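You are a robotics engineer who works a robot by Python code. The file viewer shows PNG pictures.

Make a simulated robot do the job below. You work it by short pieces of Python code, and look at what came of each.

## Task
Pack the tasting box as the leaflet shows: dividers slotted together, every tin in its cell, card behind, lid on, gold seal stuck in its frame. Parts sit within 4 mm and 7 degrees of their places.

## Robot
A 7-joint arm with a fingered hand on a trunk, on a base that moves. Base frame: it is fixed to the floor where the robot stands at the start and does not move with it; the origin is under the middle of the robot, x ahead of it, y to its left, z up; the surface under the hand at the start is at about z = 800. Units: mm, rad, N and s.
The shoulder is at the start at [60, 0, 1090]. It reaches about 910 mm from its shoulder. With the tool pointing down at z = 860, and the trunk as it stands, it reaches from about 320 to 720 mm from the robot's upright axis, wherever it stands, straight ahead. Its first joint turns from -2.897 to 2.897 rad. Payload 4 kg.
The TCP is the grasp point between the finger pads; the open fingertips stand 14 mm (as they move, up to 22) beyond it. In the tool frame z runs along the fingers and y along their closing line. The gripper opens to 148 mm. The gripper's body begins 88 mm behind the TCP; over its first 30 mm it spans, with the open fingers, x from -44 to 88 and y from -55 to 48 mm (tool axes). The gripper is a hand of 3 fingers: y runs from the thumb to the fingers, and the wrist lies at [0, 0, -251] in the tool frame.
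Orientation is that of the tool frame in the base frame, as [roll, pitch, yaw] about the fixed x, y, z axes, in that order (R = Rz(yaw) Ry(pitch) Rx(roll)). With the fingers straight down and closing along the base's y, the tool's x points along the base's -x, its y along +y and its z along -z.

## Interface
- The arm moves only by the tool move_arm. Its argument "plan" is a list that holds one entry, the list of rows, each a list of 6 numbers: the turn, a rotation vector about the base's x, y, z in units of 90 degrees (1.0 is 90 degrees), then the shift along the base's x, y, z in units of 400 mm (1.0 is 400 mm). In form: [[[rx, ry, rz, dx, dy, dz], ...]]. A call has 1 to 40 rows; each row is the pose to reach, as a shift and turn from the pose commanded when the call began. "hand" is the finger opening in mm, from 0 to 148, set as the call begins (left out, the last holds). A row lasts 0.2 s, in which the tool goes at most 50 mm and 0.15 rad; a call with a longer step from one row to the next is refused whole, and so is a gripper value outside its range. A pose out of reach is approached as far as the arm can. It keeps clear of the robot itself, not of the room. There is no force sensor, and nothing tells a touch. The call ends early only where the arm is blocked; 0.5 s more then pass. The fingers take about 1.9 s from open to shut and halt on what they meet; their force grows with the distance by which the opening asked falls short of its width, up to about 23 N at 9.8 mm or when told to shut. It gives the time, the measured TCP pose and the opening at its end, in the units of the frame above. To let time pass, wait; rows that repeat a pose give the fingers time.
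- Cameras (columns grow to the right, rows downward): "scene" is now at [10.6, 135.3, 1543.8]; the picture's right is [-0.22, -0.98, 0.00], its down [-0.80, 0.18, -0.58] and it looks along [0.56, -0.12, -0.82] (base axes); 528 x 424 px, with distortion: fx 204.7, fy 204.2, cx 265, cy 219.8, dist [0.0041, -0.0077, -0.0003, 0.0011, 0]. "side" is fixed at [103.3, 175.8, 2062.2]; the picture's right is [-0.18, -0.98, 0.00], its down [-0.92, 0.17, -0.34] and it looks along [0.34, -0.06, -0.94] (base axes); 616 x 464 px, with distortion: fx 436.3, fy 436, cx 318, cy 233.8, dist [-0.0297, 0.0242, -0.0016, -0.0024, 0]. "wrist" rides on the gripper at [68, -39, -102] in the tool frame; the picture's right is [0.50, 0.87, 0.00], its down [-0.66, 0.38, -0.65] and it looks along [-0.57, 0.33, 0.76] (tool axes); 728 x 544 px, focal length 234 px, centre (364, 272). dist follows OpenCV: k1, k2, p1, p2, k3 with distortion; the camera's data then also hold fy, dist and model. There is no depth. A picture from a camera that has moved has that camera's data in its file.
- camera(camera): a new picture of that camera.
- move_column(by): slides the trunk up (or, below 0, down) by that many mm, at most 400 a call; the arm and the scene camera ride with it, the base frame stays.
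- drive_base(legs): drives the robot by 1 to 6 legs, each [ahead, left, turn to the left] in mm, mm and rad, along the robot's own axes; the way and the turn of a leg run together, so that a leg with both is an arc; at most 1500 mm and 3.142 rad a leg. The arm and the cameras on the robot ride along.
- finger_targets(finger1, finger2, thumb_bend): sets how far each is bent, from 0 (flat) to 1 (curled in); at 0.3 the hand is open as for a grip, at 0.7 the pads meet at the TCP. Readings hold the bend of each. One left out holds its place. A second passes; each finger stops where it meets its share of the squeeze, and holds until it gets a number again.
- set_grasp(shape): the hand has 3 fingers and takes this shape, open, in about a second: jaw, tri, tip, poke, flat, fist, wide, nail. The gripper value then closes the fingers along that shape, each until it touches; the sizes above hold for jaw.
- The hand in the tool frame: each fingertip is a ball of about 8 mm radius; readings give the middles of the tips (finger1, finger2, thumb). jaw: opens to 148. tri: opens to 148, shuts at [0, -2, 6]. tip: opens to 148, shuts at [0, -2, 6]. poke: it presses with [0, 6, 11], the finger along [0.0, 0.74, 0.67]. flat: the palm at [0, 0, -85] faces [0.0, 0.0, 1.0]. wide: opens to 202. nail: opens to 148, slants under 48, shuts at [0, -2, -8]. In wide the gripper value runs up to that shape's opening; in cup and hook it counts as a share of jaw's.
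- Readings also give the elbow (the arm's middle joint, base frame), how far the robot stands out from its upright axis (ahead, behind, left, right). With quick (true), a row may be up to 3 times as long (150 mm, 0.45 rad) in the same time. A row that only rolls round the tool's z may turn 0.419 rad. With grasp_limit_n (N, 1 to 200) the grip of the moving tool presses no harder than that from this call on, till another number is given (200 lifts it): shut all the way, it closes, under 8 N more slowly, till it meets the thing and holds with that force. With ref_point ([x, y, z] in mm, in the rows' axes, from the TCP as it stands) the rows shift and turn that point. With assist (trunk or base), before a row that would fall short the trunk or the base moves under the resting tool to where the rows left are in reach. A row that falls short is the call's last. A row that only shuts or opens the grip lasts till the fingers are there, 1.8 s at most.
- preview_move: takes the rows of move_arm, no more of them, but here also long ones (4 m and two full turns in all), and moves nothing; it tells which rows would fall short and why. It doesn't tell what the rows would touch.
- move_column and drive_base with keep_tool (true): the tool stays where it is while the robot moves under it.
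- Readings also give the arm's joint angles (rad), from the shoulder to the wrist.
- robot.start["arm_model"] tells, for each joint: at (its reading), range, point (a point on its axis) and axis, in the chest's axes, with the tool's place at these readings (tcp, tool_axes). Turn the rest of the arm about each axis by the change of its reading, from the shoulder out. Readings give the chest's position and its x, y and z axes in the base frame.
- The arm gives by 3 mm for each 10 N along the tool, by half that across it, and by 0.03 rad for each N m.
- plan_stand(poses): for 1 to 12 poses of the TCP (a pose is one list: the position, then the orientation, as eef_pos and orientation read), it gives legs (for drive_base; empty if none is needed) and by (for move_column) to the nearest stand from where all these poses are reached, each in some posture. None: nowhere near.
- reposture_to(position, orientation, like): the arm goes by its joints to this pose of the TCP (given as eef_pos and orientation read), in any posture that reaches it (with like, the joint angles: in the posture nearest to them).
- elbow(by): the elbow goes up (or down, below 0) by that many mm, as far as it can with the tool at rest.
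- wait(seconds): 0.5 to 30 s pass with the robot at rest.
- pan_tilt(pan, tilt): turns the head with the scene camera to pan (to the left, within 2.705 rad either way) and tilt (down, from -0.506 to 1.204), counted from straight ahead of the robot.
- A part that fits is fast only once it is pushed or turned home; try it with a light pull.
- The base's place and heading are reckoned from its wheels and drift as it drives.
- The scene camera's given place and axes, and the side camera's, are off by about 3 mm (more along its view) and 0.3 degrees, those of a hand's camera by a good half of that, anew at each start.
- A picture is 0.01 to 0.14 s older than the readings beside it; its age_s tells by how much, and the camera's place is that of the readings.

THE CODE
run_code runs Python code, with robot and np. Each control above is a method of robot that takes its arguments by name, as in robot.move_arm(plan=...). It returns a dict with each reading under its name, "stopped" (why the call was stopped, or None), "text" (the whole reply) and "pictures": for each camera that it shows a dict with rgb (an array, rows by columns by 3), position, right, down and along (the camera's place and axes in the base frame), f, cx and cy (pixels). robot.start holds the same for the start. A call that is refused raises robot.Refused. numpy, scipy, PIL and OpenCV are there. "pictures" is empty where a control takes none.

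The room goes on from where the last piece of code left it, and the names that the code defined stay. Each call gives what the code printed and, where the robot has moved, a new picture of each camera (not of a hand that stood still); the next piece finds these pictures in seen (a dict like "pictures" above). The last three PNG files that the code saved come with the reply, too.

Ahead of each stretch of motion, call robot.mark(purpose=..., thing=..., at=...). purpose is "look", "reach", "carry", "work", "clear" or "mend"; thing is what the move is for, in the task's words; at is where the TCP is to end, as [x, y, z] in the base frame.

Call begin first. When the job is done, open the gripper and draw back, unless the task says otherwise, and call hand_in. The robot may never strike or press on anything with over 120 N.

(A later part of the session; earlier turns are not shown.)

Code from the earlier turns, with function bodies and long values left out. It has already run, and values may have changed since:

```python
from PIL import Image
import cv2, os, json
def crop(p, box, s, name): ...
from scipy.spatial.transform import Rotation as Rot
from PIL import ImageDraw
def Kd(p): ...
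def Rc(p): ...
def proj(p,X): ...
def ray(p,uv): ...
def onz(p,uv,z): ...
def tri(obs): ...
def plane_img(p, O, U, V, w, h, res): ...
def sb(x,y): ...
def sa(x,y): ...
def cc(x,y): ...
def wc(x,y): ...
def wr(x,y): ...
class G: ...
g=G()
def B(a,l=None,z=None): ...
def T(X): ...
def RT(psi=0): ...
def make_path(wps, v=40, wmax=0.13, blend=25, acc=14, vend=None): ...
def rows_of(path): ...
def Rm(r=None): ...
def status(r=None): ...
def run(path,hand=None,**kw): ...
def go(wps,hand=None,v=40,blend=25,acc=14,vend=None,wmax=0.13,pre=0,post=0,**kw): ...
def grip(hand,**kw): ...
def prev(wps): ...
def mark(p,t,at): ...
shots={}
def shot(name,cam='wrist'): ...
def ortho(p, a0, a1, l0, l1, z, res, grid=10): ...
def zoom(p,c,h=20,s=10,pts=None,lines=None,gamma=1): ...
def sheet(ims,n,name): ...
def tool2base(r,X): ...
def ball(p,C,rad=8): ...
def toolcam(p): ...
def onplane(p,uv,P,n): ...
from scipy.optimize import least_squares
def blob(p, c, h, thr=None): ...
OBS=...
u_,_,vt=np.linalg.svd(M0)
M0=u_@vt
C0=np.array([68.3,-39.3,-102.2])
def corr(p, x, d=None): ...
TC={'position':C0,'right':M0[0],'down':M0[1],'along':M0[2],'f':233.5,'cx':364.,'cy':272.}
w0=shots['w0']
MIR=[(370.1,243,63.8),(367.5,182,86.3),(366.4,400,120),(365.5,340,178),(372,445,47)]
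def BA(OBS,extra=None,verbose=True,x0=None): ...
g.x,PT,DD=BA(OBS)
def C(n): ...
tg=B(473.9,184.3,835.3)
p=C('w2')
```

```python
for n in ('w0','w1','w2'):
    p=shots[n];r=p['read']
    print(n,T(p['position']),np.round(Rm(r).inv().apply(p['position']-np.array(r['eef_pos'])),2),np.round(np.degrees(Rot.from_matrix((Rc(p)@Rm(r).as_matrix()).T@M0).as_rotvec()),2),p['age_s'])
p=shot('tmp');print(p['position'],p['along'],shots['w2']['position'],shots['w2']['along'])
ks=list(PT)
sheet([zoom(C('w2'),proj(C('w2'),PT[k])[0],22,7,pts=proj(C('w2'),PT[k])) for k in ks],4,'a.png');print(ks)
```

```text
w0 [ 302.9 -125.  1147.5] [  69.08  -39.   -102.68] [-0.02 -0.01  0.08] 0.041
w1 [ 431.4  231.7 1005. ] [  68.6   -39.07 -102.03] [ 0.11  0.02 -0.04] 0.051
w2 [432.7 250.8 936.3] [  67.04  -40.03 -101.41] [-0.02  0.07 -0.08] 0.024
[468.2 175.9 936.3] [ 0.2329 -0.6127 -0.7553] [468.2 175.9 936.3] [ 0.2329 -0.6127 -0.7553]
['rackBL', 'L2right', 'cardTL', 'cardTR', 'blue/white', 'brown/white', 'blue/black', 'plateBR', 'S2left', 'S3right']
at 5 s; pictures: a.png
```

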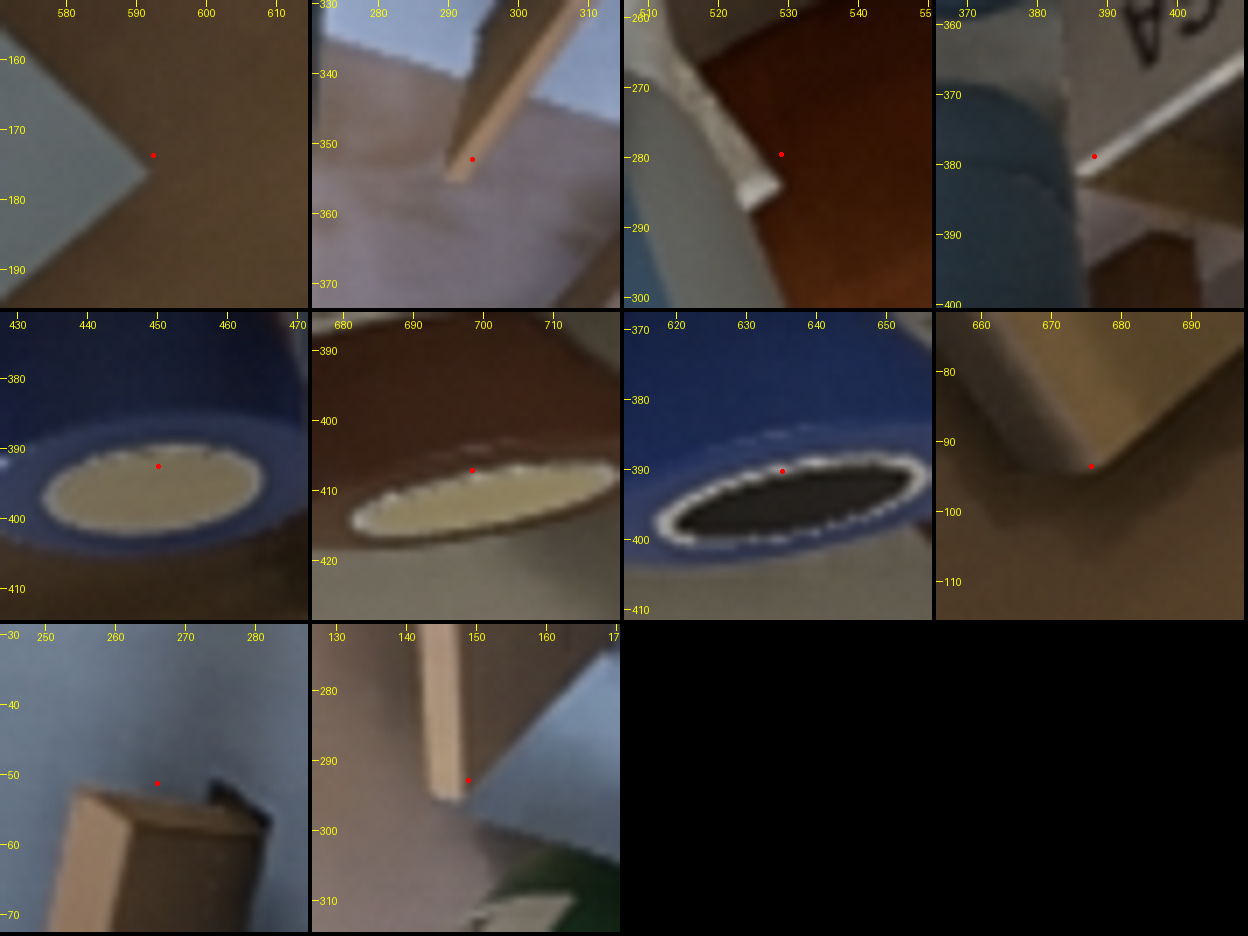

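```python
for k,uv in {'rackBL':(592,176.2),'L2right':(290.9,355.5),'cardTL':(526.5,282.7),'blue/white':(449.2,395.6),'brown/white':(699.7,411.2),'blue/black':(636.2,394.2),'plateBR':(676.7,93.6),'S2left':(258.3,54.2),'S3right':(145.5,295.6)}.items(): OBS[k]['w2']=uv
def BA(OBS,sp=0.5,sr=0.08,verbose=True,freef=False):
    names=sorted({n for o in OBS.values() for n in o}); keys=list(OBS)
    X0=np.array([tri([(shots[n],uv) for n,uv in OBS[k].items()])[0] for k in keys])
    def un(z):
        return z[:8],z[8:8+6*len(names)].reshape(-1,6),z[8+6*len(names):].reshape(-1,3)
    def cam(p,x,d=None):
        c=corr(p,x[:6],d);c['f']=233.5+x[6];c['dist']=np.array([x[7],0,0,0,0]);return c
    def f(z):
        x,D,X=un(z);res=[x[:3]/1.7,x[3:6]/0.22,x[6:8]/(np.array([3,0.02]) if freef else np.array([1e-3,1e-5])),(D[:,:3]/sp).ravel(),(D[:,3:]/sr).ravel()]
        for i,n in enumerate(names):
            idx=[j for j,k in enumerate(keys) if n in OBS[k]]
            res.append(((proj(cam(shots[n],x,D[i]),X[idx])-np.array([OBS[keys[j]][n] for j in idx]))/0.4).ravel())
        tc=cam(TC,x)
        for u,v,d in MIR:
            P=C0+d*(M0[2]+M0[1]*(v-272)/233.5); P=P-(P@M0[0])*M0[0]
            res.append([(proj(tc,P)[0][0]-u)/0.5])
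        return np.concatenate(res)
    sol=least_squares(f,np.r_[np.zeros(8+6*len(names)),X0.ravel()],loss='soft_l1',f_scale=2,x_scale='jac')
    x,D,X=un(sol.x);cov=np.linalg.inv(sol.jac.T@sol.jac)
    print('mount',np.round(x,3),'sd',np.round(np.sqrt(np.diag(cov)[:8]),2),'cost',round(sol.cost,1))
    if verbose:
        for n,d in zip(names,D): print(n,np.round(d,2))
        for k,P in zip(keys,X):
            print(k,T(P),[np.round(proj(cam(shots[n],x,D[names.index(n)]),P)[0]-uv,1).tolist() for n,uv in OBS[k].items()])
    return x[:6],dict(zip(keys,X)),dict(zip(names,D))
x1,PT,DD=BA(OBS)
_=BA(OBS,freef=True)
```

```text
mount [-1.787  0.453  0.821  0.061  0.114 -0.092  0.     0.   ] sd [0.15 1.48 1.58 0.13 0.09 0.11 0.   0.  ] cost 17.1
w0 [ 0.05 -0.17  0.2   0.02  0.01 -0.02]
w1 [-0.9   0.73 -0.54 -0.03  0.04 -0.  ]
w2 [ 0.92 -0.42  0.34  0.02 -0.09 -0.01]
rackBL [552.  273.1 814. ] [[0.3, -0.3], [0.1, 0.1], [0.0, -0.0]]
L2right [470.9  64.8 834.6] [[0.2, -0.1], [-0.0, 0.3], [0.1, -0.2]]
cardTL [537.1 223.2 855.1] [[-0.3, -0.1], [-0.5, -0.1], [0.3, 0.1]]
cardTR [538.4 103.1 855.6] [[0.3, -0.5], [0.2, 0.2]]
blue/white [609.6  98.8 849.7] [[0.0, 0.0], [0.0, 0.1], [-0.0, -0.0]]
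brown/white [845.2 199.1 850.2] [[0.1, 0.2], [-0.2, 0.3], [0.2, -0.2]]
blue/black [747.  185.8 849.9] [[0.2, 0.2], [0.0, 0.2], [-0.0, -0.2]]
plateBR [554.4 312.4 806.2] [[-0.2, 0.1], [0.2, -0.8], [-0.2, 0.4]]
S2left [401.5 235.8 835. ] [[-0.1, 0.3], [-0.2, 0.2], [0.1, -0.2]]
S3right [368.6  87.9 835.1] [[-0.4, 0.0], [0.1, -0.1], [-0.2, 0.0]]
mount [-1.816e+00  5.600e-01  8.600e-01  3.000e-03  1.600e-01 -7.700e-02
  2.212e+00  1.000e-03] sd [0.15 1.49 1.59 0.13 0.1  0.11 1.56 0.  ] cost 16.0
w0 [ 0.11 -0.18  0.14  0.02  0.04 -0.03]
w1 [-0.78  0.51 -0.53 -0.    0.04 -0.01]
w2 [ 0.92 -0.24  0.4  -0.02 -0.08 -0.  ]
rackBL [551.8 271.9 814.3] [[0.3, -0.3], [0.1, 0.2], [0.0, -0.0]]
L2right [471.4  65.5 834.7] [[0.2, -0.1], [-0.0, 0.3], [0.1, -0.1]]
cardTL [536.9 222.4 855.2] [[-0.2, -0.1], [-0.5, -0.1], [0.3, 0.0]]
cardTR [538.2 103.3 855.6] [[0.3, -0.6], [0.2, 0.2]]
blue/white [608.6  99.  849.7] [[0.0, -0.1], [0.0, 0.0], [0.0, -0.0]]
brown/white [841.  198.1 850.2] [[0.1, 0.2], [-0.3, 0.2], [0.2, -0.2]]
blue/black [744.3 185.1 849.9] [[0.1, 0.2], [0.0, 0.2], [-0.0, -0.1]]
plateBR [554.2 311.  806.5] [[-0.1, 0.1], [0.2, -0.7], [-0.2, 0.4]]
S2left [402.3 235.1 835.3] [[0.1, 0.3], [-0.2, 0.2], [0.1, -0.1]]
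S3right [370.   88.3 835.1] [[-0.6, 0.1], [0.1, -0.2], [-0.2, 0.0]]
at 5 s; pictures: none, as the robot has not moved
```

```python
g.x=x1
grip(0)
shot('w3')
mark('carry','long divider',B(473.9,184.3,885))
go([(B(473.9,184.3,885),RT(0.3))],v=20,acc=5)
p=shot('w4')
sheet([Image.fromarray(shots[n]['rgb']).crop((250,60,520,380)).resize((810,960),Image.BICUBIC) for n in ('w3','w4')],2,'a.png')
```

```text
t 6.6 T [473.3 183.6 835.5] err [-0.6 -0.7  0.2] rot err deg [-0.23  0.09  0.1 ] open 3.6 stop None
  tips [[5.9, 4.2, 7.5], [-9.2, 5.5, 5.6], [-0.2, -11.8, 6.7]] q [-0.496, 0.696, -0.337, 1.873, 0.361, 0.634, 0.098] chest [-0.8, -0.2, 1088.1]
t 8.2 T [473.4 183.5 883.8] err [-0.5 -0.8 -1.2] rot err deg [-0.23 -0.04  0.1 ] open 2.2 stop None
  tips [[4.3, 4.9, 4.9], [-4.8, 5.1, 4.3], [0.0, -9.0, 5.0]] q [-0.531, 0.592, -0.379, 1.866, 0.305, 0.744, 0.14] chest [-0.9, -0.2, 1088.2]
at 8 s; pictures: scene, wrist, side, a.png
```

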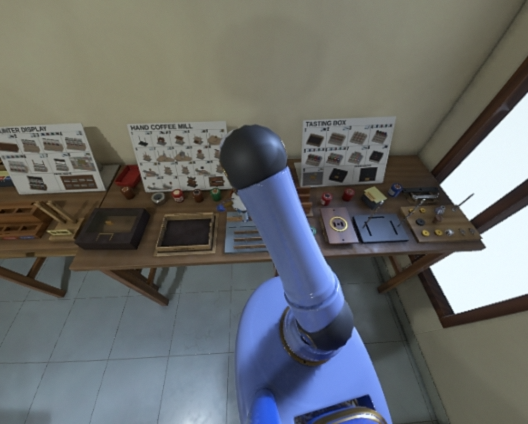

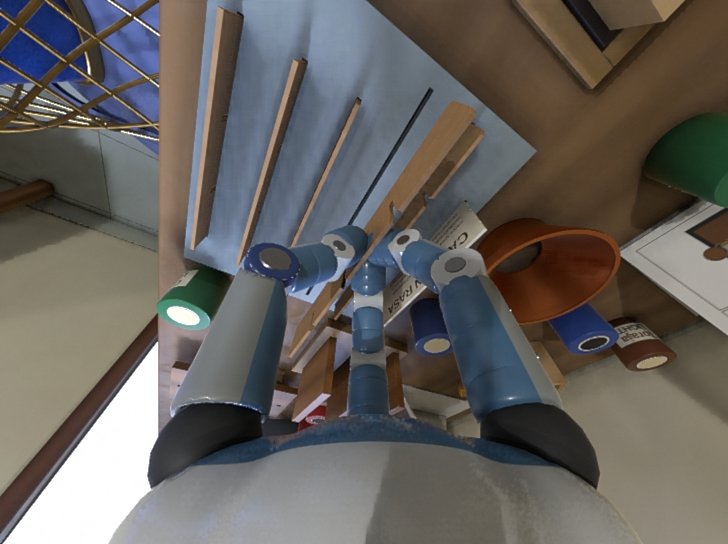

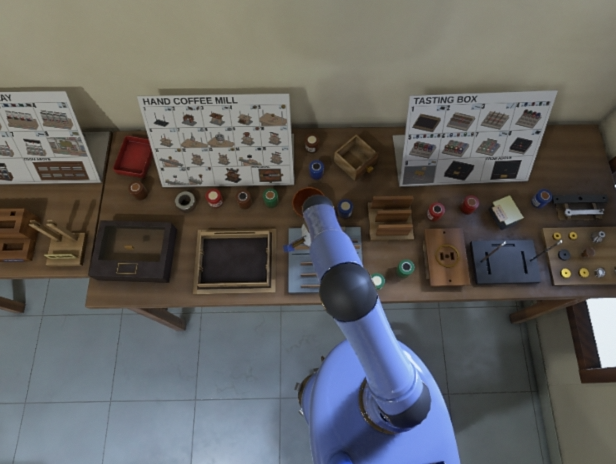

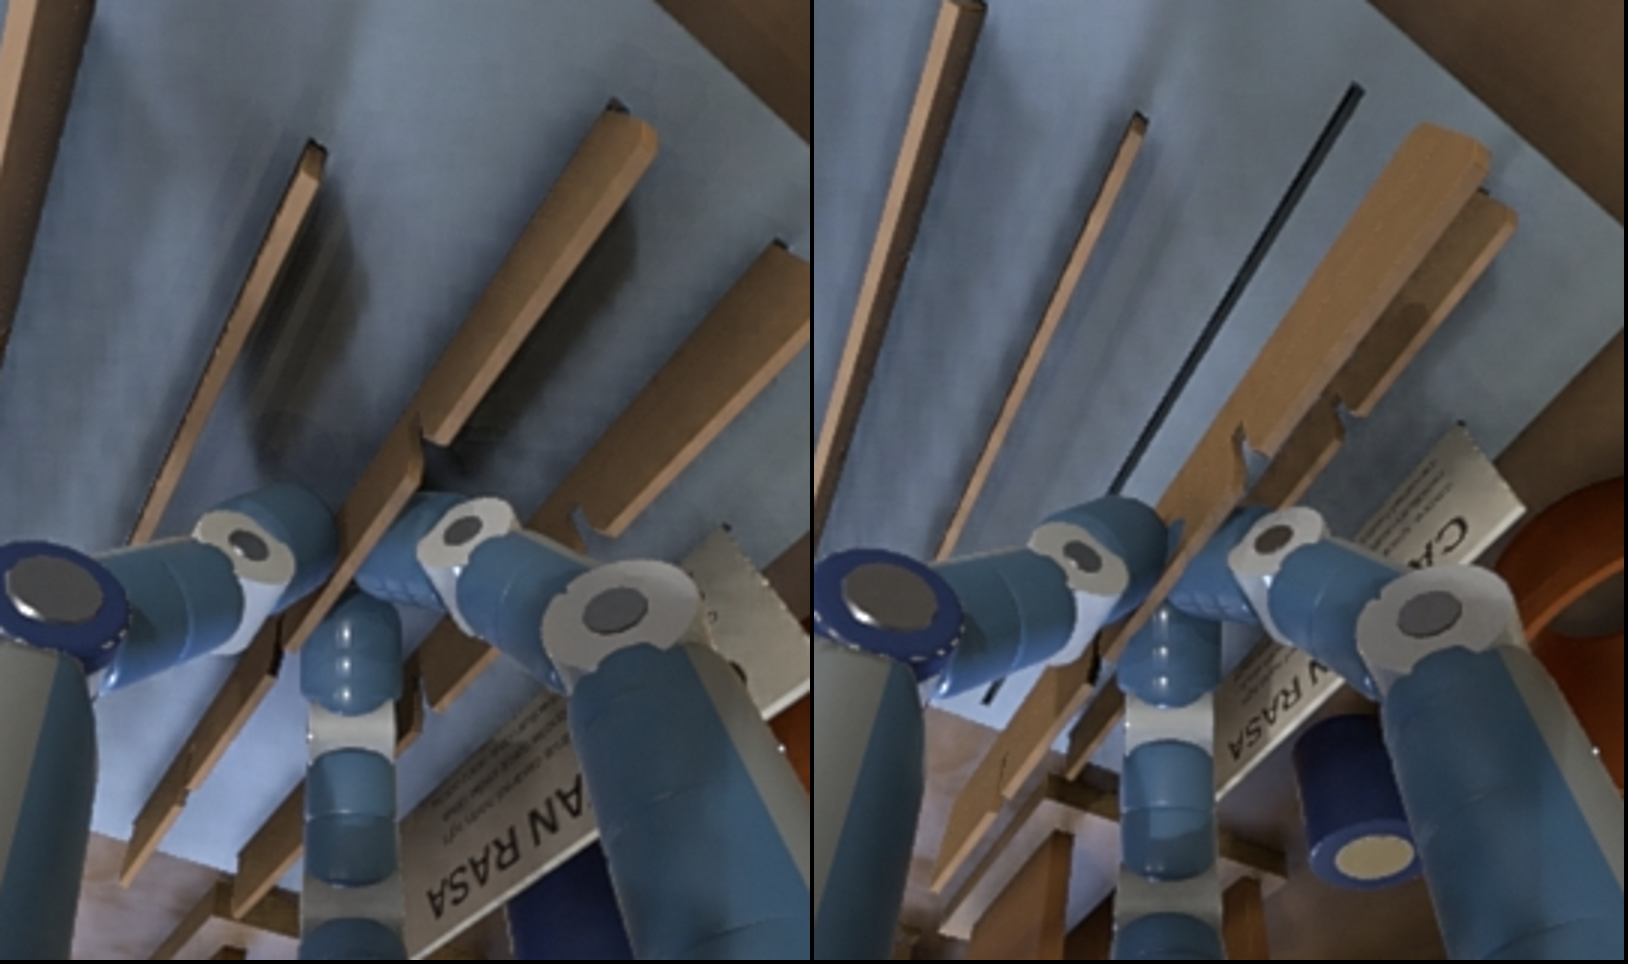

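```python
def vert(p,a,l0,l1,z0,z1,res):
    img=plane_img(p,B(a,l1,z1),-g.W[:,1],[0,0,-1],l1-l0,z1-z0,res)
    im=Image.fromarray(img);d=ImageDraw.Draw(im)
    for z in np.arange(np.ceil(z0/10)*10,z1+.01,10):
        y=(z1-z)/res; d.text((2,y-5),'%g'%z,fill=(255,255,0))
        for l in np.arange(np.ceil(l0/10)*10,l1+.01,10):
            x=(l1-l)/res; d.point([(x,y),(x+1,y),(x-1,y),(x,y+1),(x,y-1)],fill=(255,255,0)); d.text((x-8,2),'%g'%l,fill=(255,255,0))
    return im
c2=corr(shots['w2'],g.x,DD['w2'])
sheet([vert(c2,502.5,50,275,800,845,0.16),vert(c2,468.7,50,275,800,845,0.16),ortho(c2,455,515,50,275,835,0.16)],1,'a.png')
p=shots['w4']
sheet([zoom(p,(463,112),22,12),zoom(p,(295,345),22,12),zoom(p,(395,215),22,12),zoom(p,(345,280),22,12),zoom(p,(315,318),22,12),zoom(shots['w2'],(461,104),22,12)],3,'b.png')
```

```text
at 8 s; pictures: a.png, b.png
```

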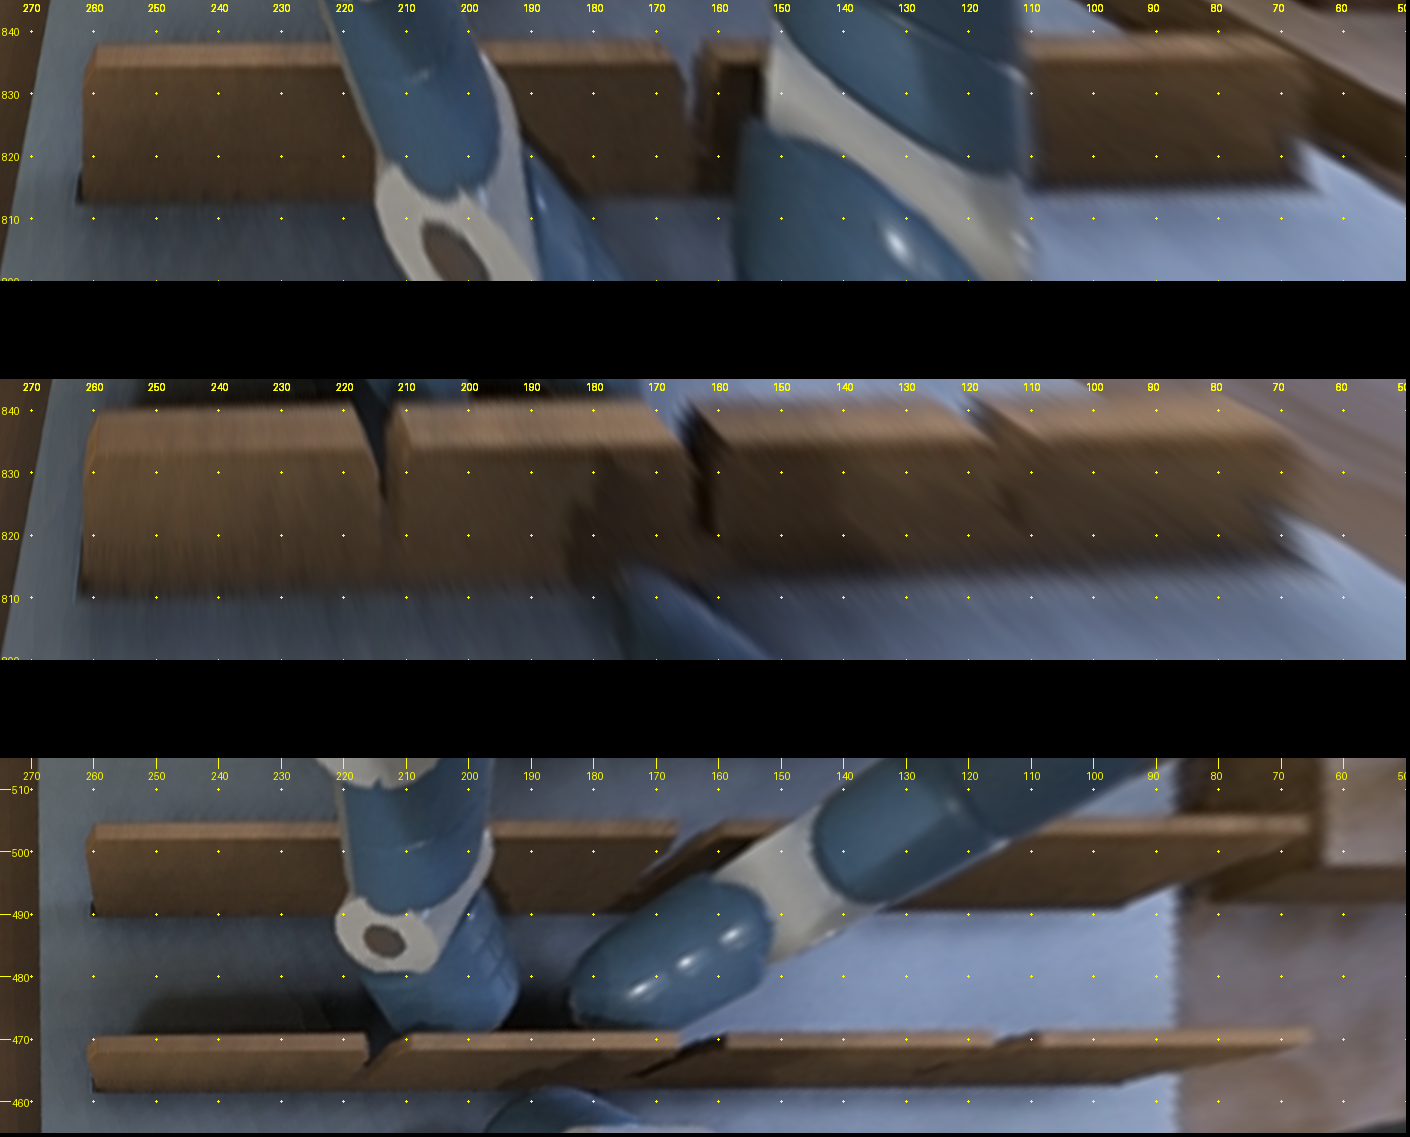

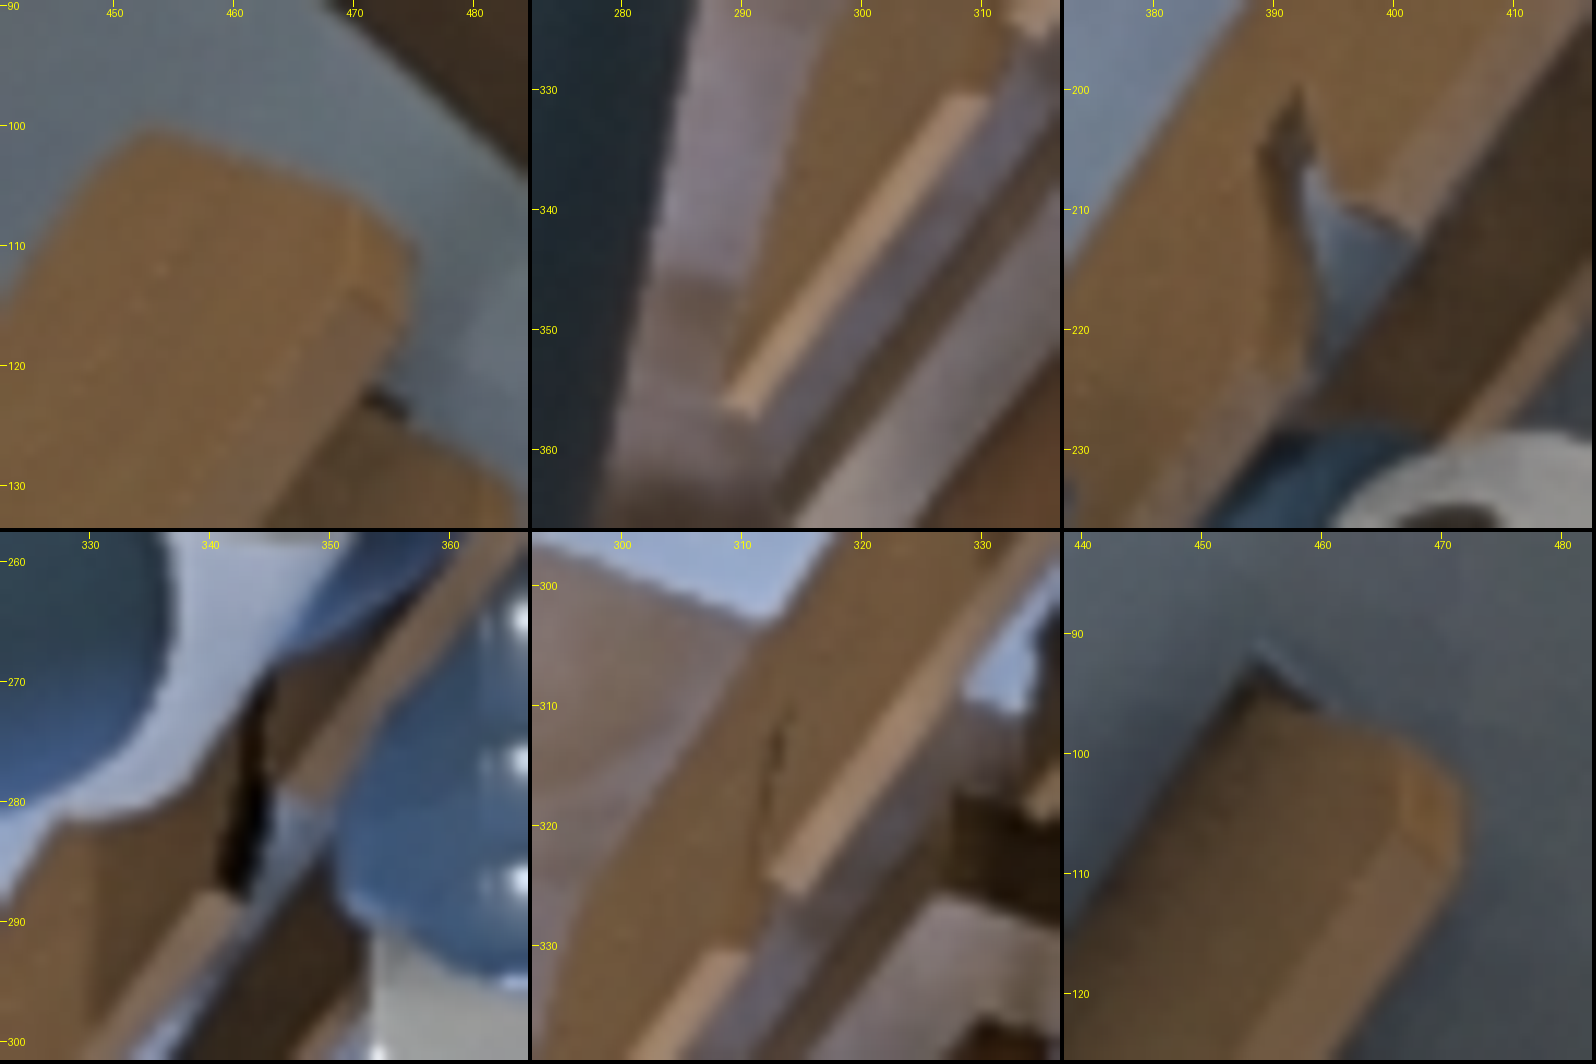

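```python
tc=corr(TC,g.x)
def seg_dist(cam,Pa,Pb,uv):
    a,b=proj(cam,[Pa,Pb]);d=(b-a)/np.linalg.norm(b-a)
    return (np.array(uv)-a)@np.array([-d[1],d[0]])
def fit_w4():
    pts=[(97.1,(469.5,113.3),(473.8,116.3)),(53.6,(398.3,209.8),(402,212.3)),(46.4,(389.3,222.3),(393,224.3)),(3.6,(346,278.7),(349.3,280.3)),(-3.6,(339.7,287.3),(343,288.7)),(-46.4,(312,324.5),(315,326)),(-53.6,(307.5,330.2),(310.8,330.7)),(-97.1,(288.3,356.2),(291.2,357.6))]
    def f(z):
        R=Rot.from_rotvec(np.radians(z[3:6]));t=z[6];H=z[7];Lh=z[8];W=lambda X:R.apply(X)+z[:3];r=[]
        for x,a,b in pts:
            if abs(x)>90:x=np.sign(x)*z[9]
            r+=list(proj(tc,W([x,-t/2,0]))[0]-a)+list(proj(tc,W([x,t/2,0]))[0]-b)
        r+=list(seg_dist(tc,W([Lh,-t/2,0]),W([Lh,-t/2,H]),[(470.2,106.7),(453,100),(461,103)]))
        r+=list(seg_dist(tc,W([-Lh,-t/2,0]),W([-Lh,-t/2,H]),[(289,351),(292,339.5),(295.5,328)]))
        r+=list(seg_dist(tc,W([Lh,-t/2,H]),W([-Lh,-t/2,H]),[(441,114.5),(373,213),(297,325),(311,305)]))
        return np.array(r)
    s_=least_squares(f,[-20,-2,0,0,0,0,2.6,28,99,97]);cov=np.linalg.inv(s_.jac.T@s_.jac)*0.25
    print(np.round(s_.x,2),np.round(np.sqrt(np.diag(cov)),2),np.round(s_.fun,1))
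fit_w4()
```

```text
[-20.36  -2.9   -3.48   0.32   0.23   0.78   2.17  28.39  97.67  95.84] [0.25 0.16 0.38 0.81 0.18 0.08 0.14 1.43 0.36 0.3 ] [ 0.4 -0.1  0.4  0.7 -0.4 -0.2 -0.2 -0.4 -0.5 -0.4 -0.4 -0.3 -0.1  0.6
 -0.1  0.5  0.4 -0.3  0.4 -0.3 -0.1  0.3 -0.2 -0.3  0.5 -0.1  0.   0.3
 -0.   0.2 -0.4 -0.5 -0.3  0.2  0.1 -0.2 -0.2  0.3 -0.4  0.4  0.3 -0. ]
at 8 s; pictures: none, as the robot has not moved
```

```python
tg=B(475,452,892)
mark('carry','long divider',B(475,452,838))
go([(B(474,300,900),RT(0.6)),(tg,RT(1.0))],v=40,blend=60)
p=shot('w5');p=C('w5')
crop(p,(100,0,728,440),2.4,'a.png')
ortho(p,340,570,300,560,840,0.2).save('b.png')
```

```text
t 10.6 T [475.6 451.7 890.7] err [ 0.6 -0.3 -1.3] rot err deg [-0.12  0.26 -0.03] open 2.2 stop None
  tips [[4.3, 4.9, 4.9], [-4.8, 5.1, 4.3], [0.0, -9.0, 5.0]] q [-0.813, 1.002, -0.344, 1.037, 0.318, 1.154, 0.641] chest [-0.8, -0.2, 1088.0]
at 11 s; pictures: scene, wrist, side, a.png, b.png
```

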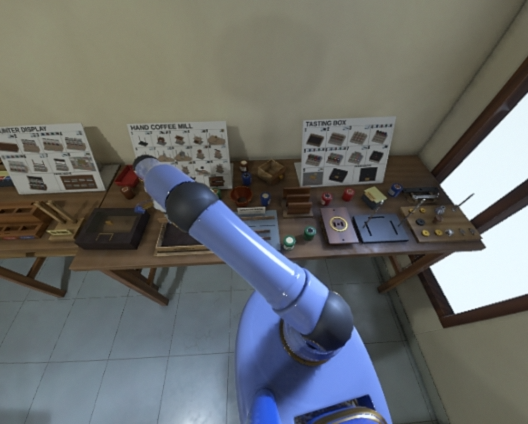

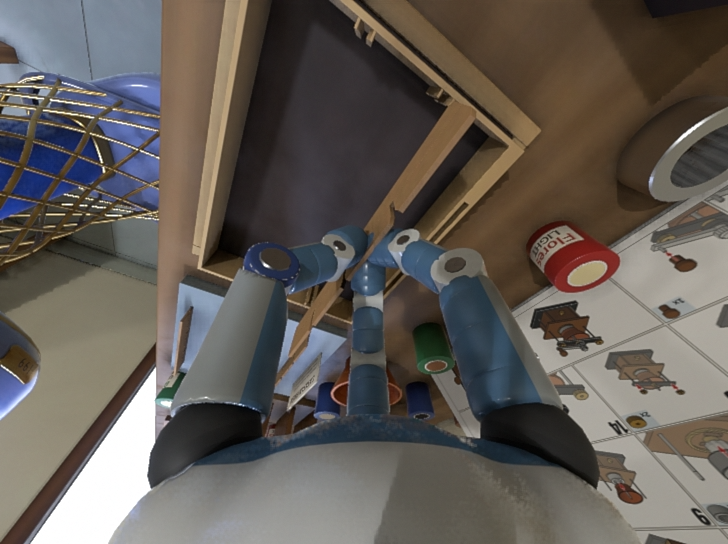

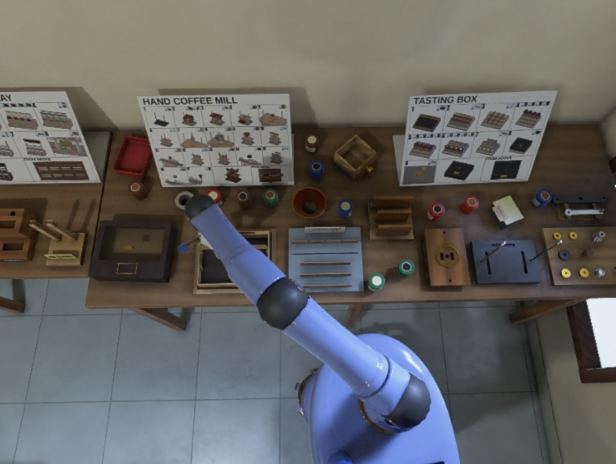

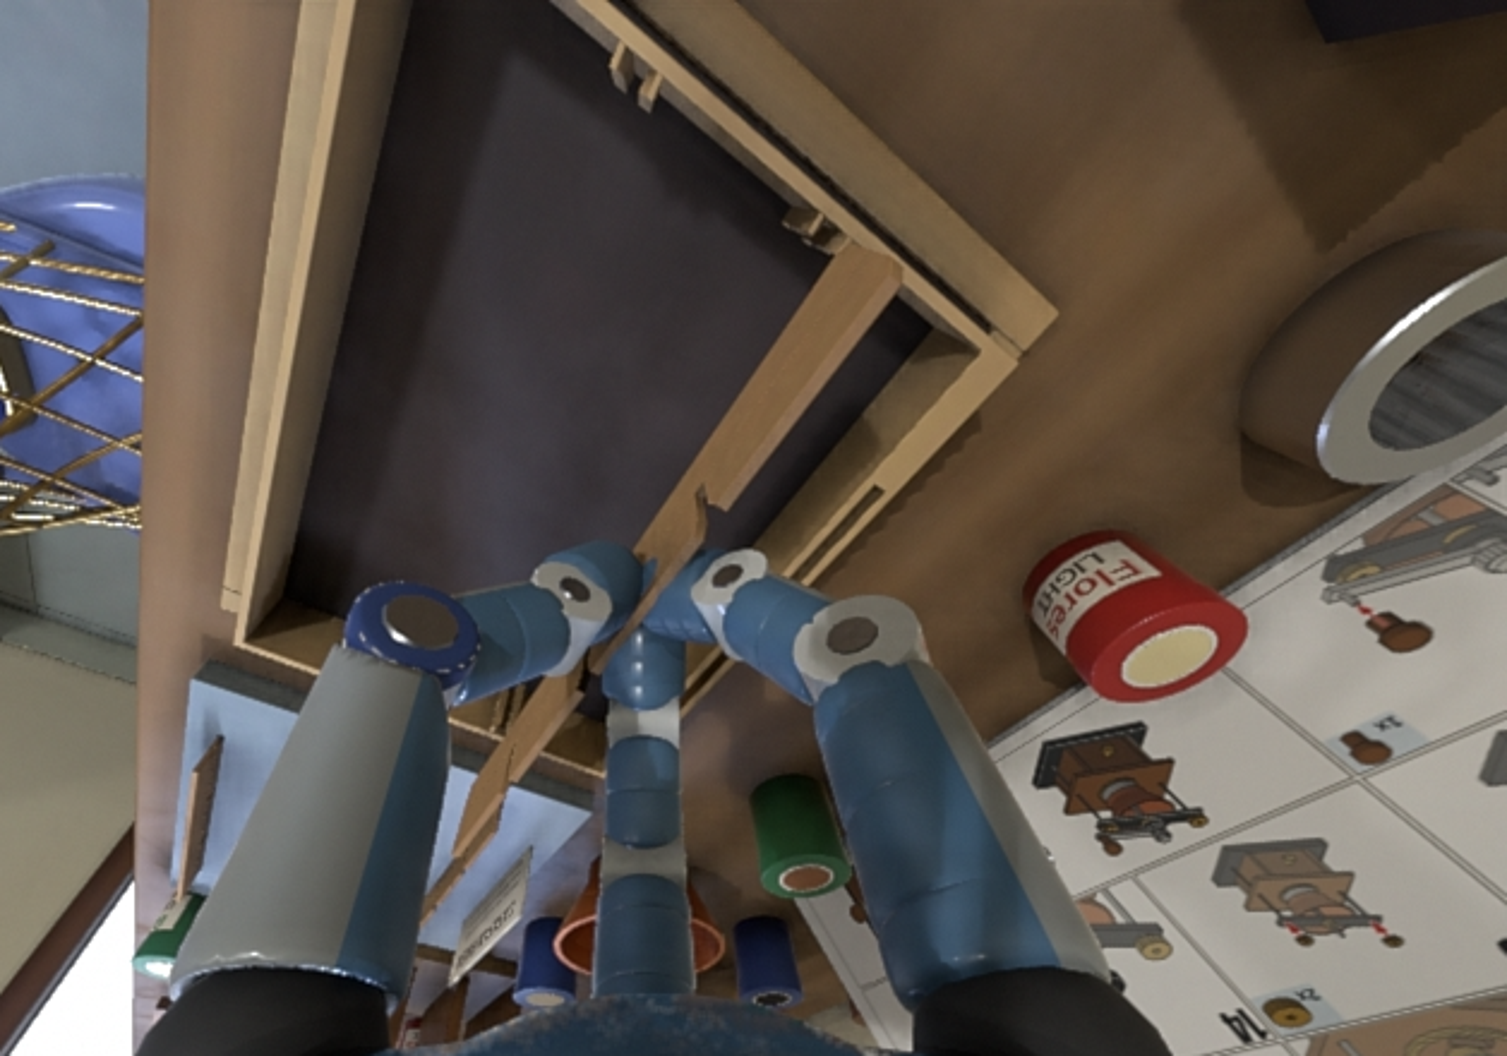

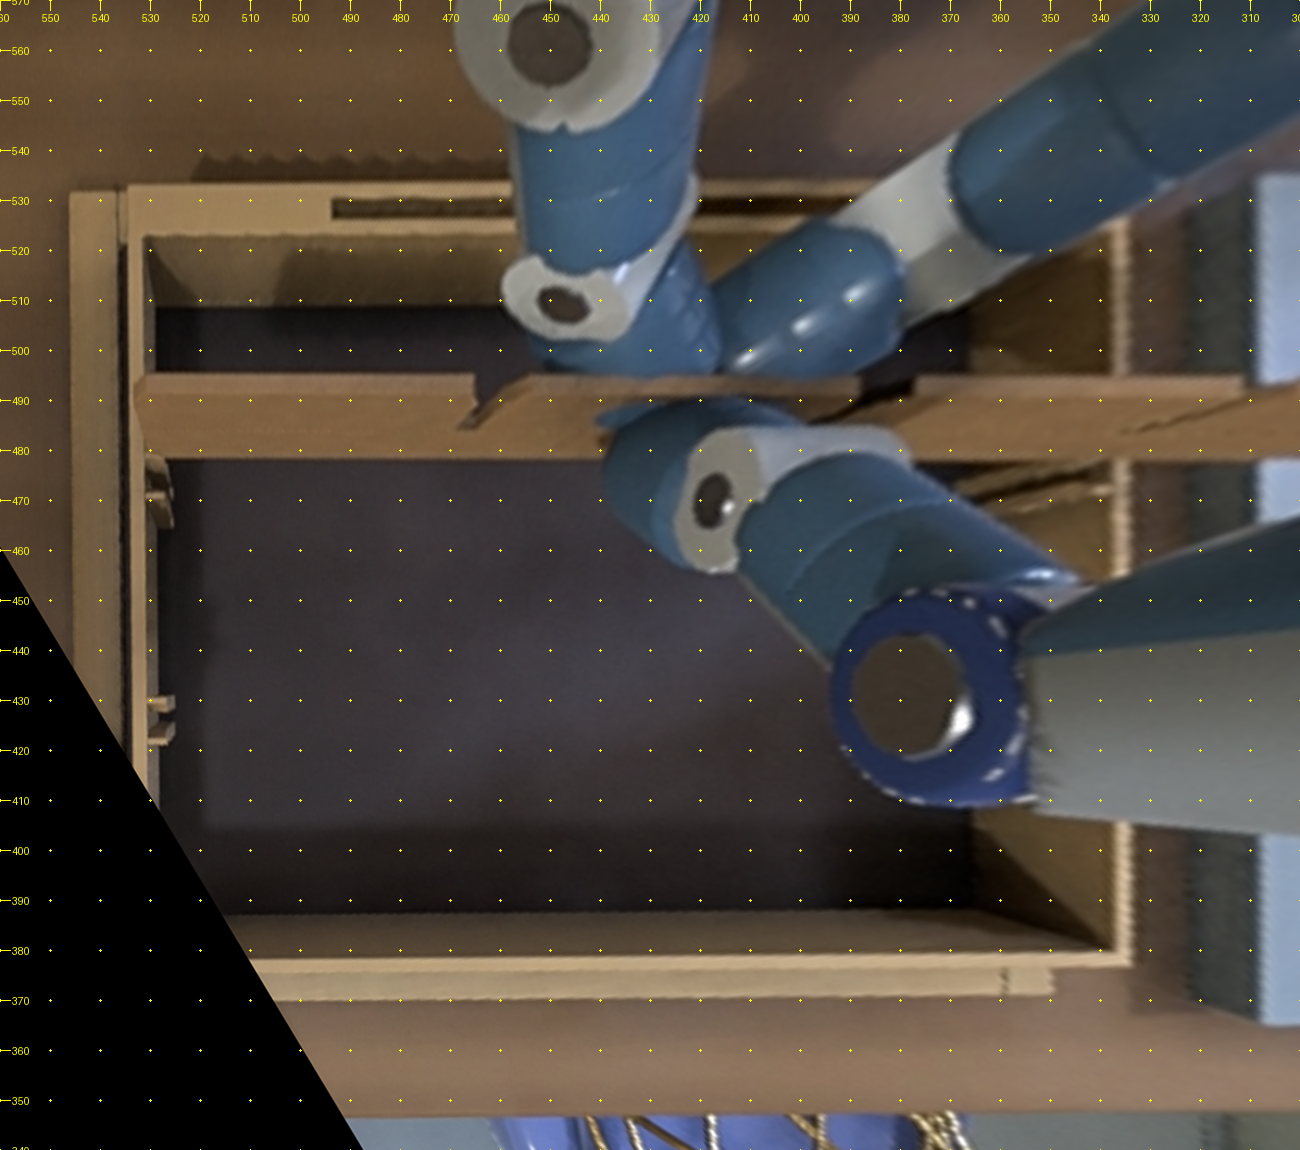

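```python
p=shots['w5']
sheet([zoom(p,(518,147),26,9),zoom(p,(365,32),22,10),zoom(p,(440,95),22,10),zoom(p,(200,262),22,10),zoom(p,(312,296),22,10),zoom(p,(460,208),22,10)],3,'a.png')
sheet([zoom(shots['w4'],(660,20),26,9),zoom(shots['w4'],(600,75),26,9),zoom(shots['w0'],(453,336),22,10),zoom(shots['w0'],(490,358),22,10),zoom(p,(345,330),22,10),zoom(p,(310,378),30,8)],3,'b.png')
```

```text
at 11 s; pictures: a.png, b.png
```

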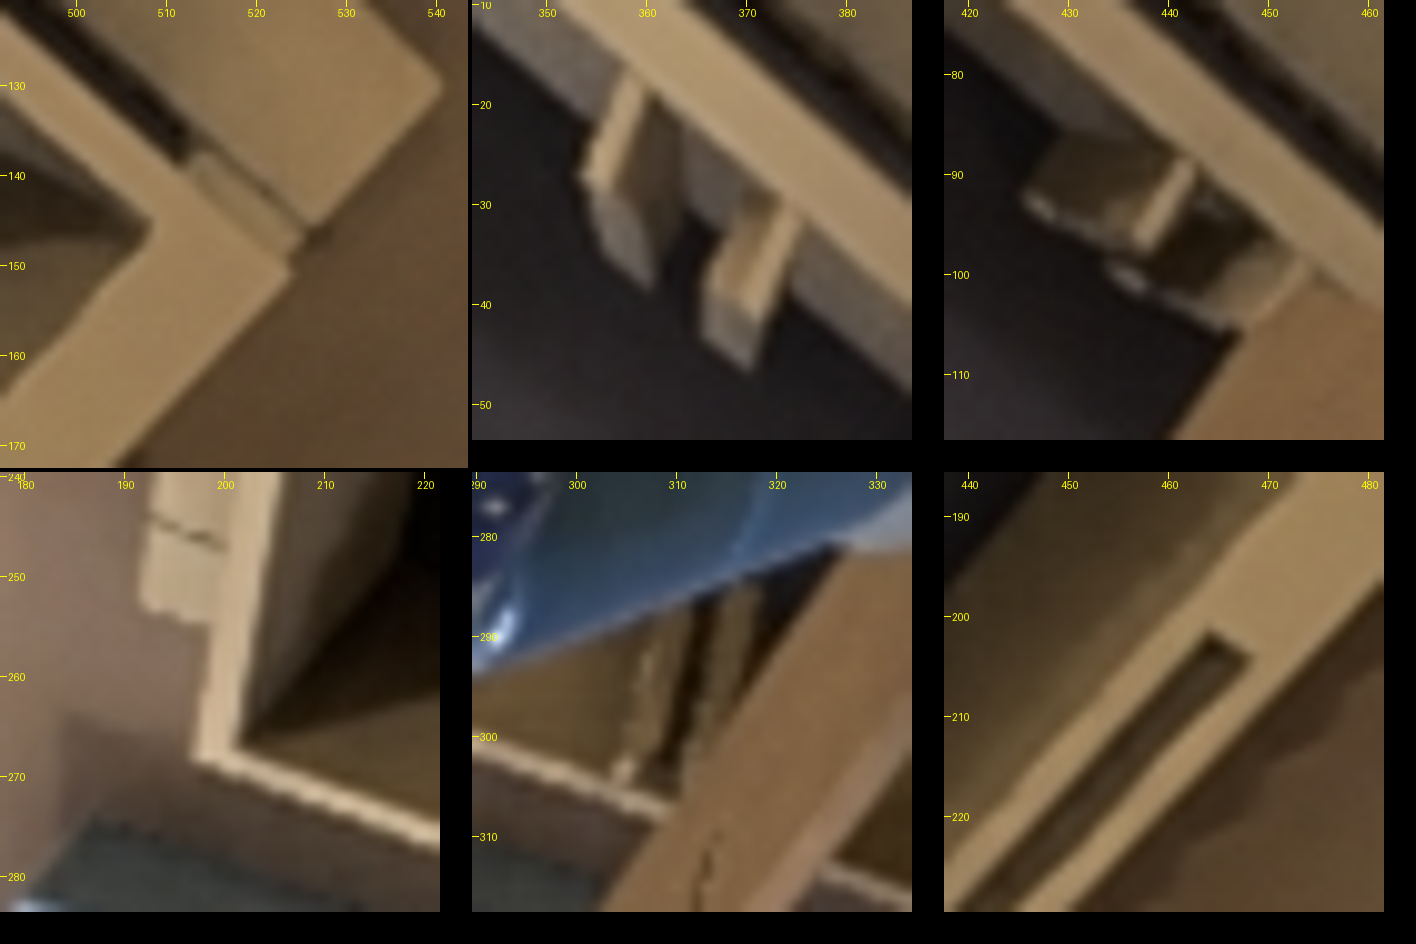

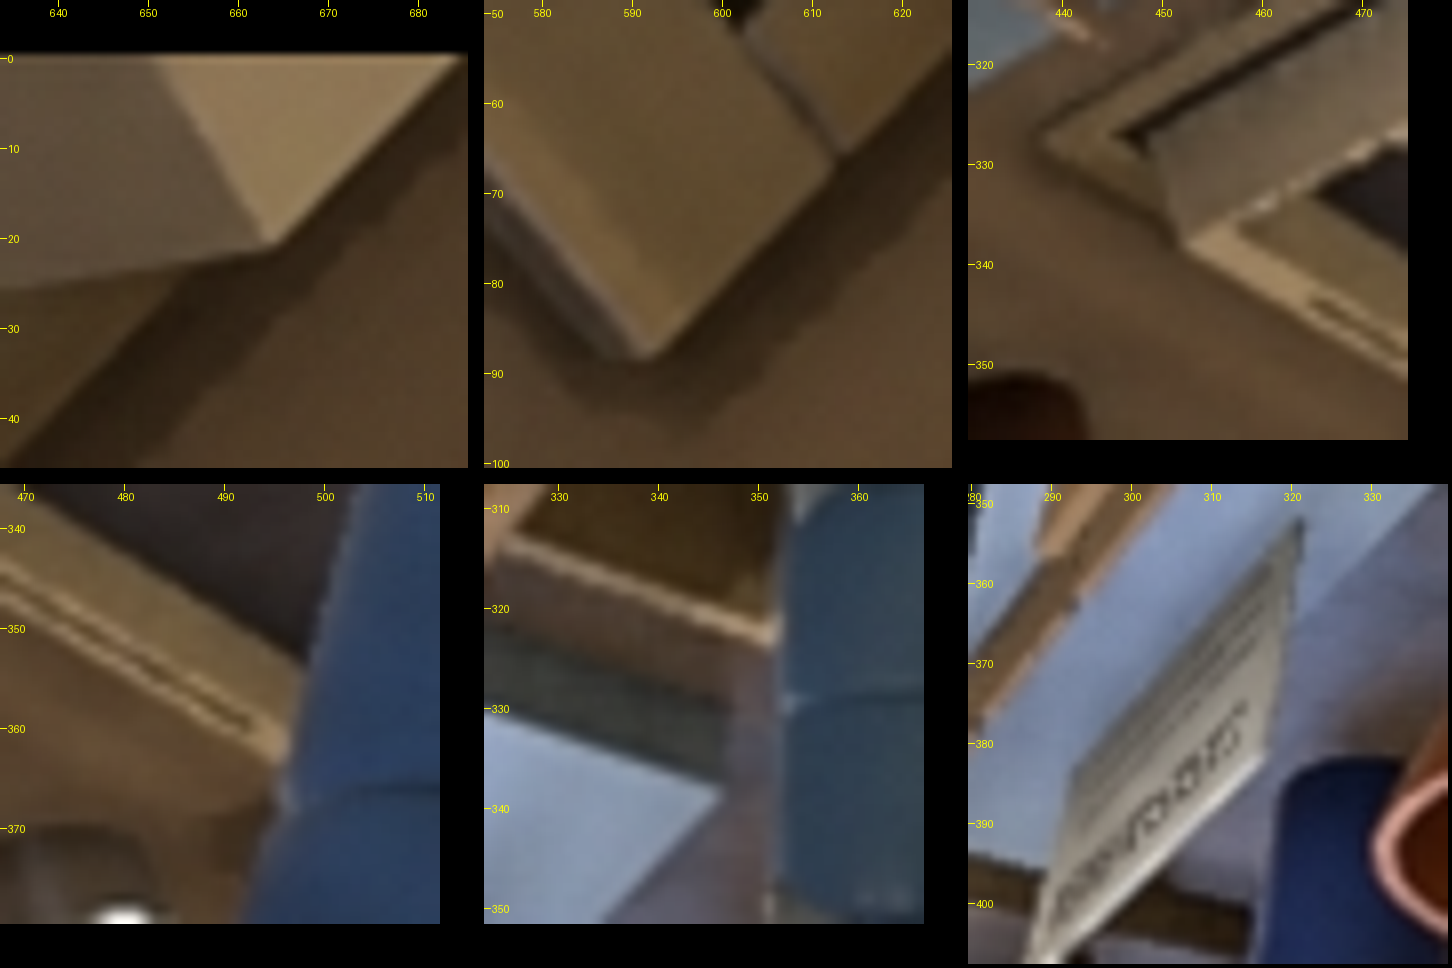

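```python
OBS['boxBR']={'w0':(452.0,337.9),'w4':(663.6,21.2)}
OBS['plateBR']['w4']=(591.8,88.6)
OBS['slotL']={'w0':(493.2,360.0),'w5':(466.2,202.7)}
OBS['rackBL']['w5']=(346.4,338.6)
OBS['cardTL']['w5']=(316.2,381.0)
for k,n,c,h,thr in (('blue/white','w4',(436,346),22,62),('blue/black','w4',(596,342),25,70),('blue/white','w5',(326,416),12,50),('red/white','w5',(587,274),30,75),('green/brown','w5',(436,366),18,70)):
    try: print(k,n,blob(shots[n],c,h,thr))
    except Exception as e: print(k,n,e)
sheet([zoom(shots['w4'],(536,152),15,12),zoom(shots['w4'],(487,231),15,12),zoom(shots['w4'],(193,249),15,12),zoom(shots['w4'],(300,61),15,12),zoom(shots['w0'],(459,382),15,12),zoom(shots['w0'],(416,362),15,12),zoom(shots['w5'],(326,416),15,12),zoom(shots['w5'],(421,416),15,12)],4,'a.png')
```

```text
blue/white w4 (array([436.28163656, 345.18908946]), array([14.75450516, 27.22820536]))
blue/black w4 (array([593.26896922, 342.87777964]), array([13.20230357, 33.43538411]))
blue/white w5 (array([323.95532099, 417.36205419]), array([22.85009766, 26.18233999]))
red/white w5 (array([586.81613159, 273.00855509]), array([21.19657898, 43.52090963]))
green/brown w5 (array([435.30166499, 365.43747584]), array([10.71223958, 22.46333567]))
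at 11 s; pictures: a.png
```

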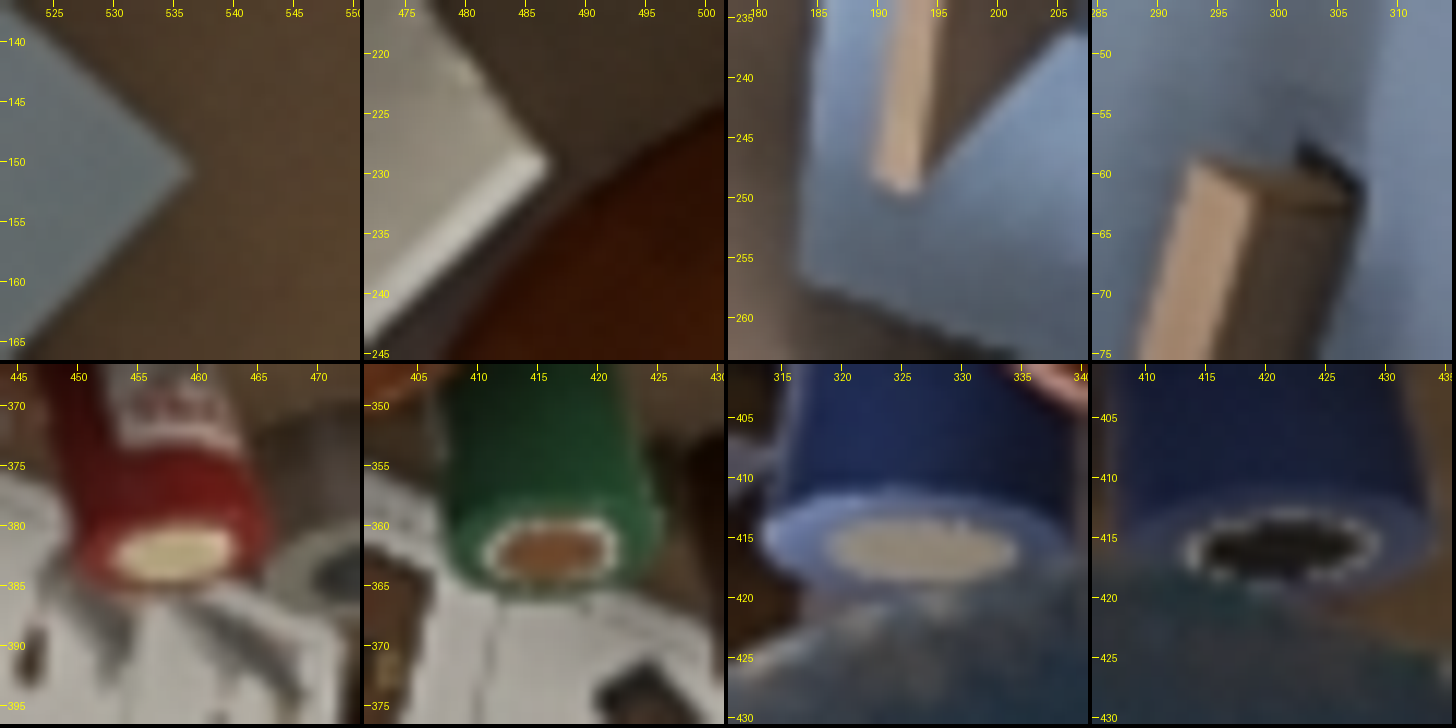

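```python
OBS['rackBL']['w4']=(536.8,150.8);OBS['cardTL']['w4']=(485.9,228.6);OBS['S3right']['w4']=(191.5,249.3);OBS['S2left']['w4']=(295.6,60.2)
OBS['blue/white'].update(w4=(436.3,345.2),w5=(326.7,416.0));OBS['blue/black'].update(w4=(593.3,342.9),w5=(421.3,415.8))
OBS['red/white']={'w0':(457.9,382.0),'w5':(586.8,273.0)};OBS['green/brown']={'w0':(416.0,362.0),'w5':(435.3,365.4)}
g.x,PT,DD=BA(OBS,sp=0.6,sr=0.1)
tc=corr(TC,g.x)
c5=corr(shots['w5'],g.x,DD['w5'])
zb=PT['boxBR'][2]
print(T(onz(c5,[(523.8,150.8),(508.8,145.6),(196.6,268.2),(201.7,266.8),(464.2,201.3),(468.3,204.0),(359.0,18.0),(374.8,30.5),(442,88.3),(454,99),(304.6,304.8),(354.8,27.8),(371,41.5),(437.4,97.3)],zb)))
ortho(c5,360,550,315,550,zb,0.17).save('b.png')
```

```text
mount [-1.757  0.423  0.862  0.06   0.097 -0.068  0.     0.   ] sd [0.15 1.42 1.54 0.11 0.09 0.1  0.   0.  ] cost 17.8
w0 [ 0.11 -0.29  0.27  0.03  0.03 -0.05]
w1 [-1.17  0.71 -0.48 -0.05  0.04  0.01]
w2 [ 0.75 -0.44  0.39 -0.02 -0.1   0.02]
w4 [ 0.44  0.27 -0.05  0.04 -0.01 -0.01]
w5 [-0.15 -0.13 -0.09  0.01 -0.02 -0.01]
rackBL [551.7 272.8 814.3] [[0.3, -0.3], [0.1, 0.1], [0.0, 0.0], [-0.1, -0.2], [-0.0, 0.0]]
L2right [470.7  64.7 834.6] [[0.3, -0.1], [-0.0, 0.3], [0.1, -0.2]]
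cardTL [537.  222.9 855. ] [[-0.4, -0.1], [-0.4, -0.1], [0.3, 0.0], [0.0, 0.1], [-0.1, 0.0]]
cardTR [538.1 102.9 855.7] [[0.3, -0.5], [0.2, 0.2]]
blue/white [609.3  98.5 849.8] [[-0.0, 0.0], [0.0, 0.1], [-0.0, -0.0], [0.1, -0.0], [-0.1, -0.0]]
brown/white [844.3 198.7 850.5] [[0.1, 0.2], [-0.3, 0.3], [0.2, -0.2]]
blue/black [746.1 185.5 850.2] [[0.2, 0.2], [0.0, 0.2], [0.0, -0.1], [-0.2, -0.1], [0.1, -0.0]]
plateBR [553.8 311.8 806.8] [[-0.1, 0.2], [0.1, -0.7], [-0.2, 0.6], [0.2, -0.2]]
S2left [401.3 235.7 834.6] [[-0.2, 0.2], [-0.2, 0.2], [-0.0, -0.2], [0.2, 0.1]]
S3right [368.4  87.9 835. ] [[-0.3, 0.0], [0.2, -0.2], [-0.1, -0.0], [-0.2, 0.1]]
boxBR [535.7 329.6 836.8] [[0.1, -0.2], [0.0, 0.0]]
slotL [529.3 493.5 837.8] [[-0.1, 0.1], [-0.0, -0.0]]
red/white [649.5 503.2 850.1] [[-0.0, 0.1], [-0.0, -0.0]]
green/brown [648.2 327.5 850.1] [[0.1, -0.2], [0.0, 0.1]]
[[534.6 534.8 836.8]
 [524.4 532.  836.8]
 [375.2 330.2 836.8]
 [378.8 334.2 836.8]
 [527.9 493.4 836.8]
 [531.9 493.5 836.8]
 [421.4 530.7 836.8]
 [429.7 531.1 836.8]
 [471.3 531.5 836.8]
 [480.  531.4 836.8]
 [473.3 333.9 836.8]
 [421.3 527.1 836.8]
 [430.2 527.1 836.8]
 [471.8 527.4 836.8]]
at 11 s; pictures: b.png
```

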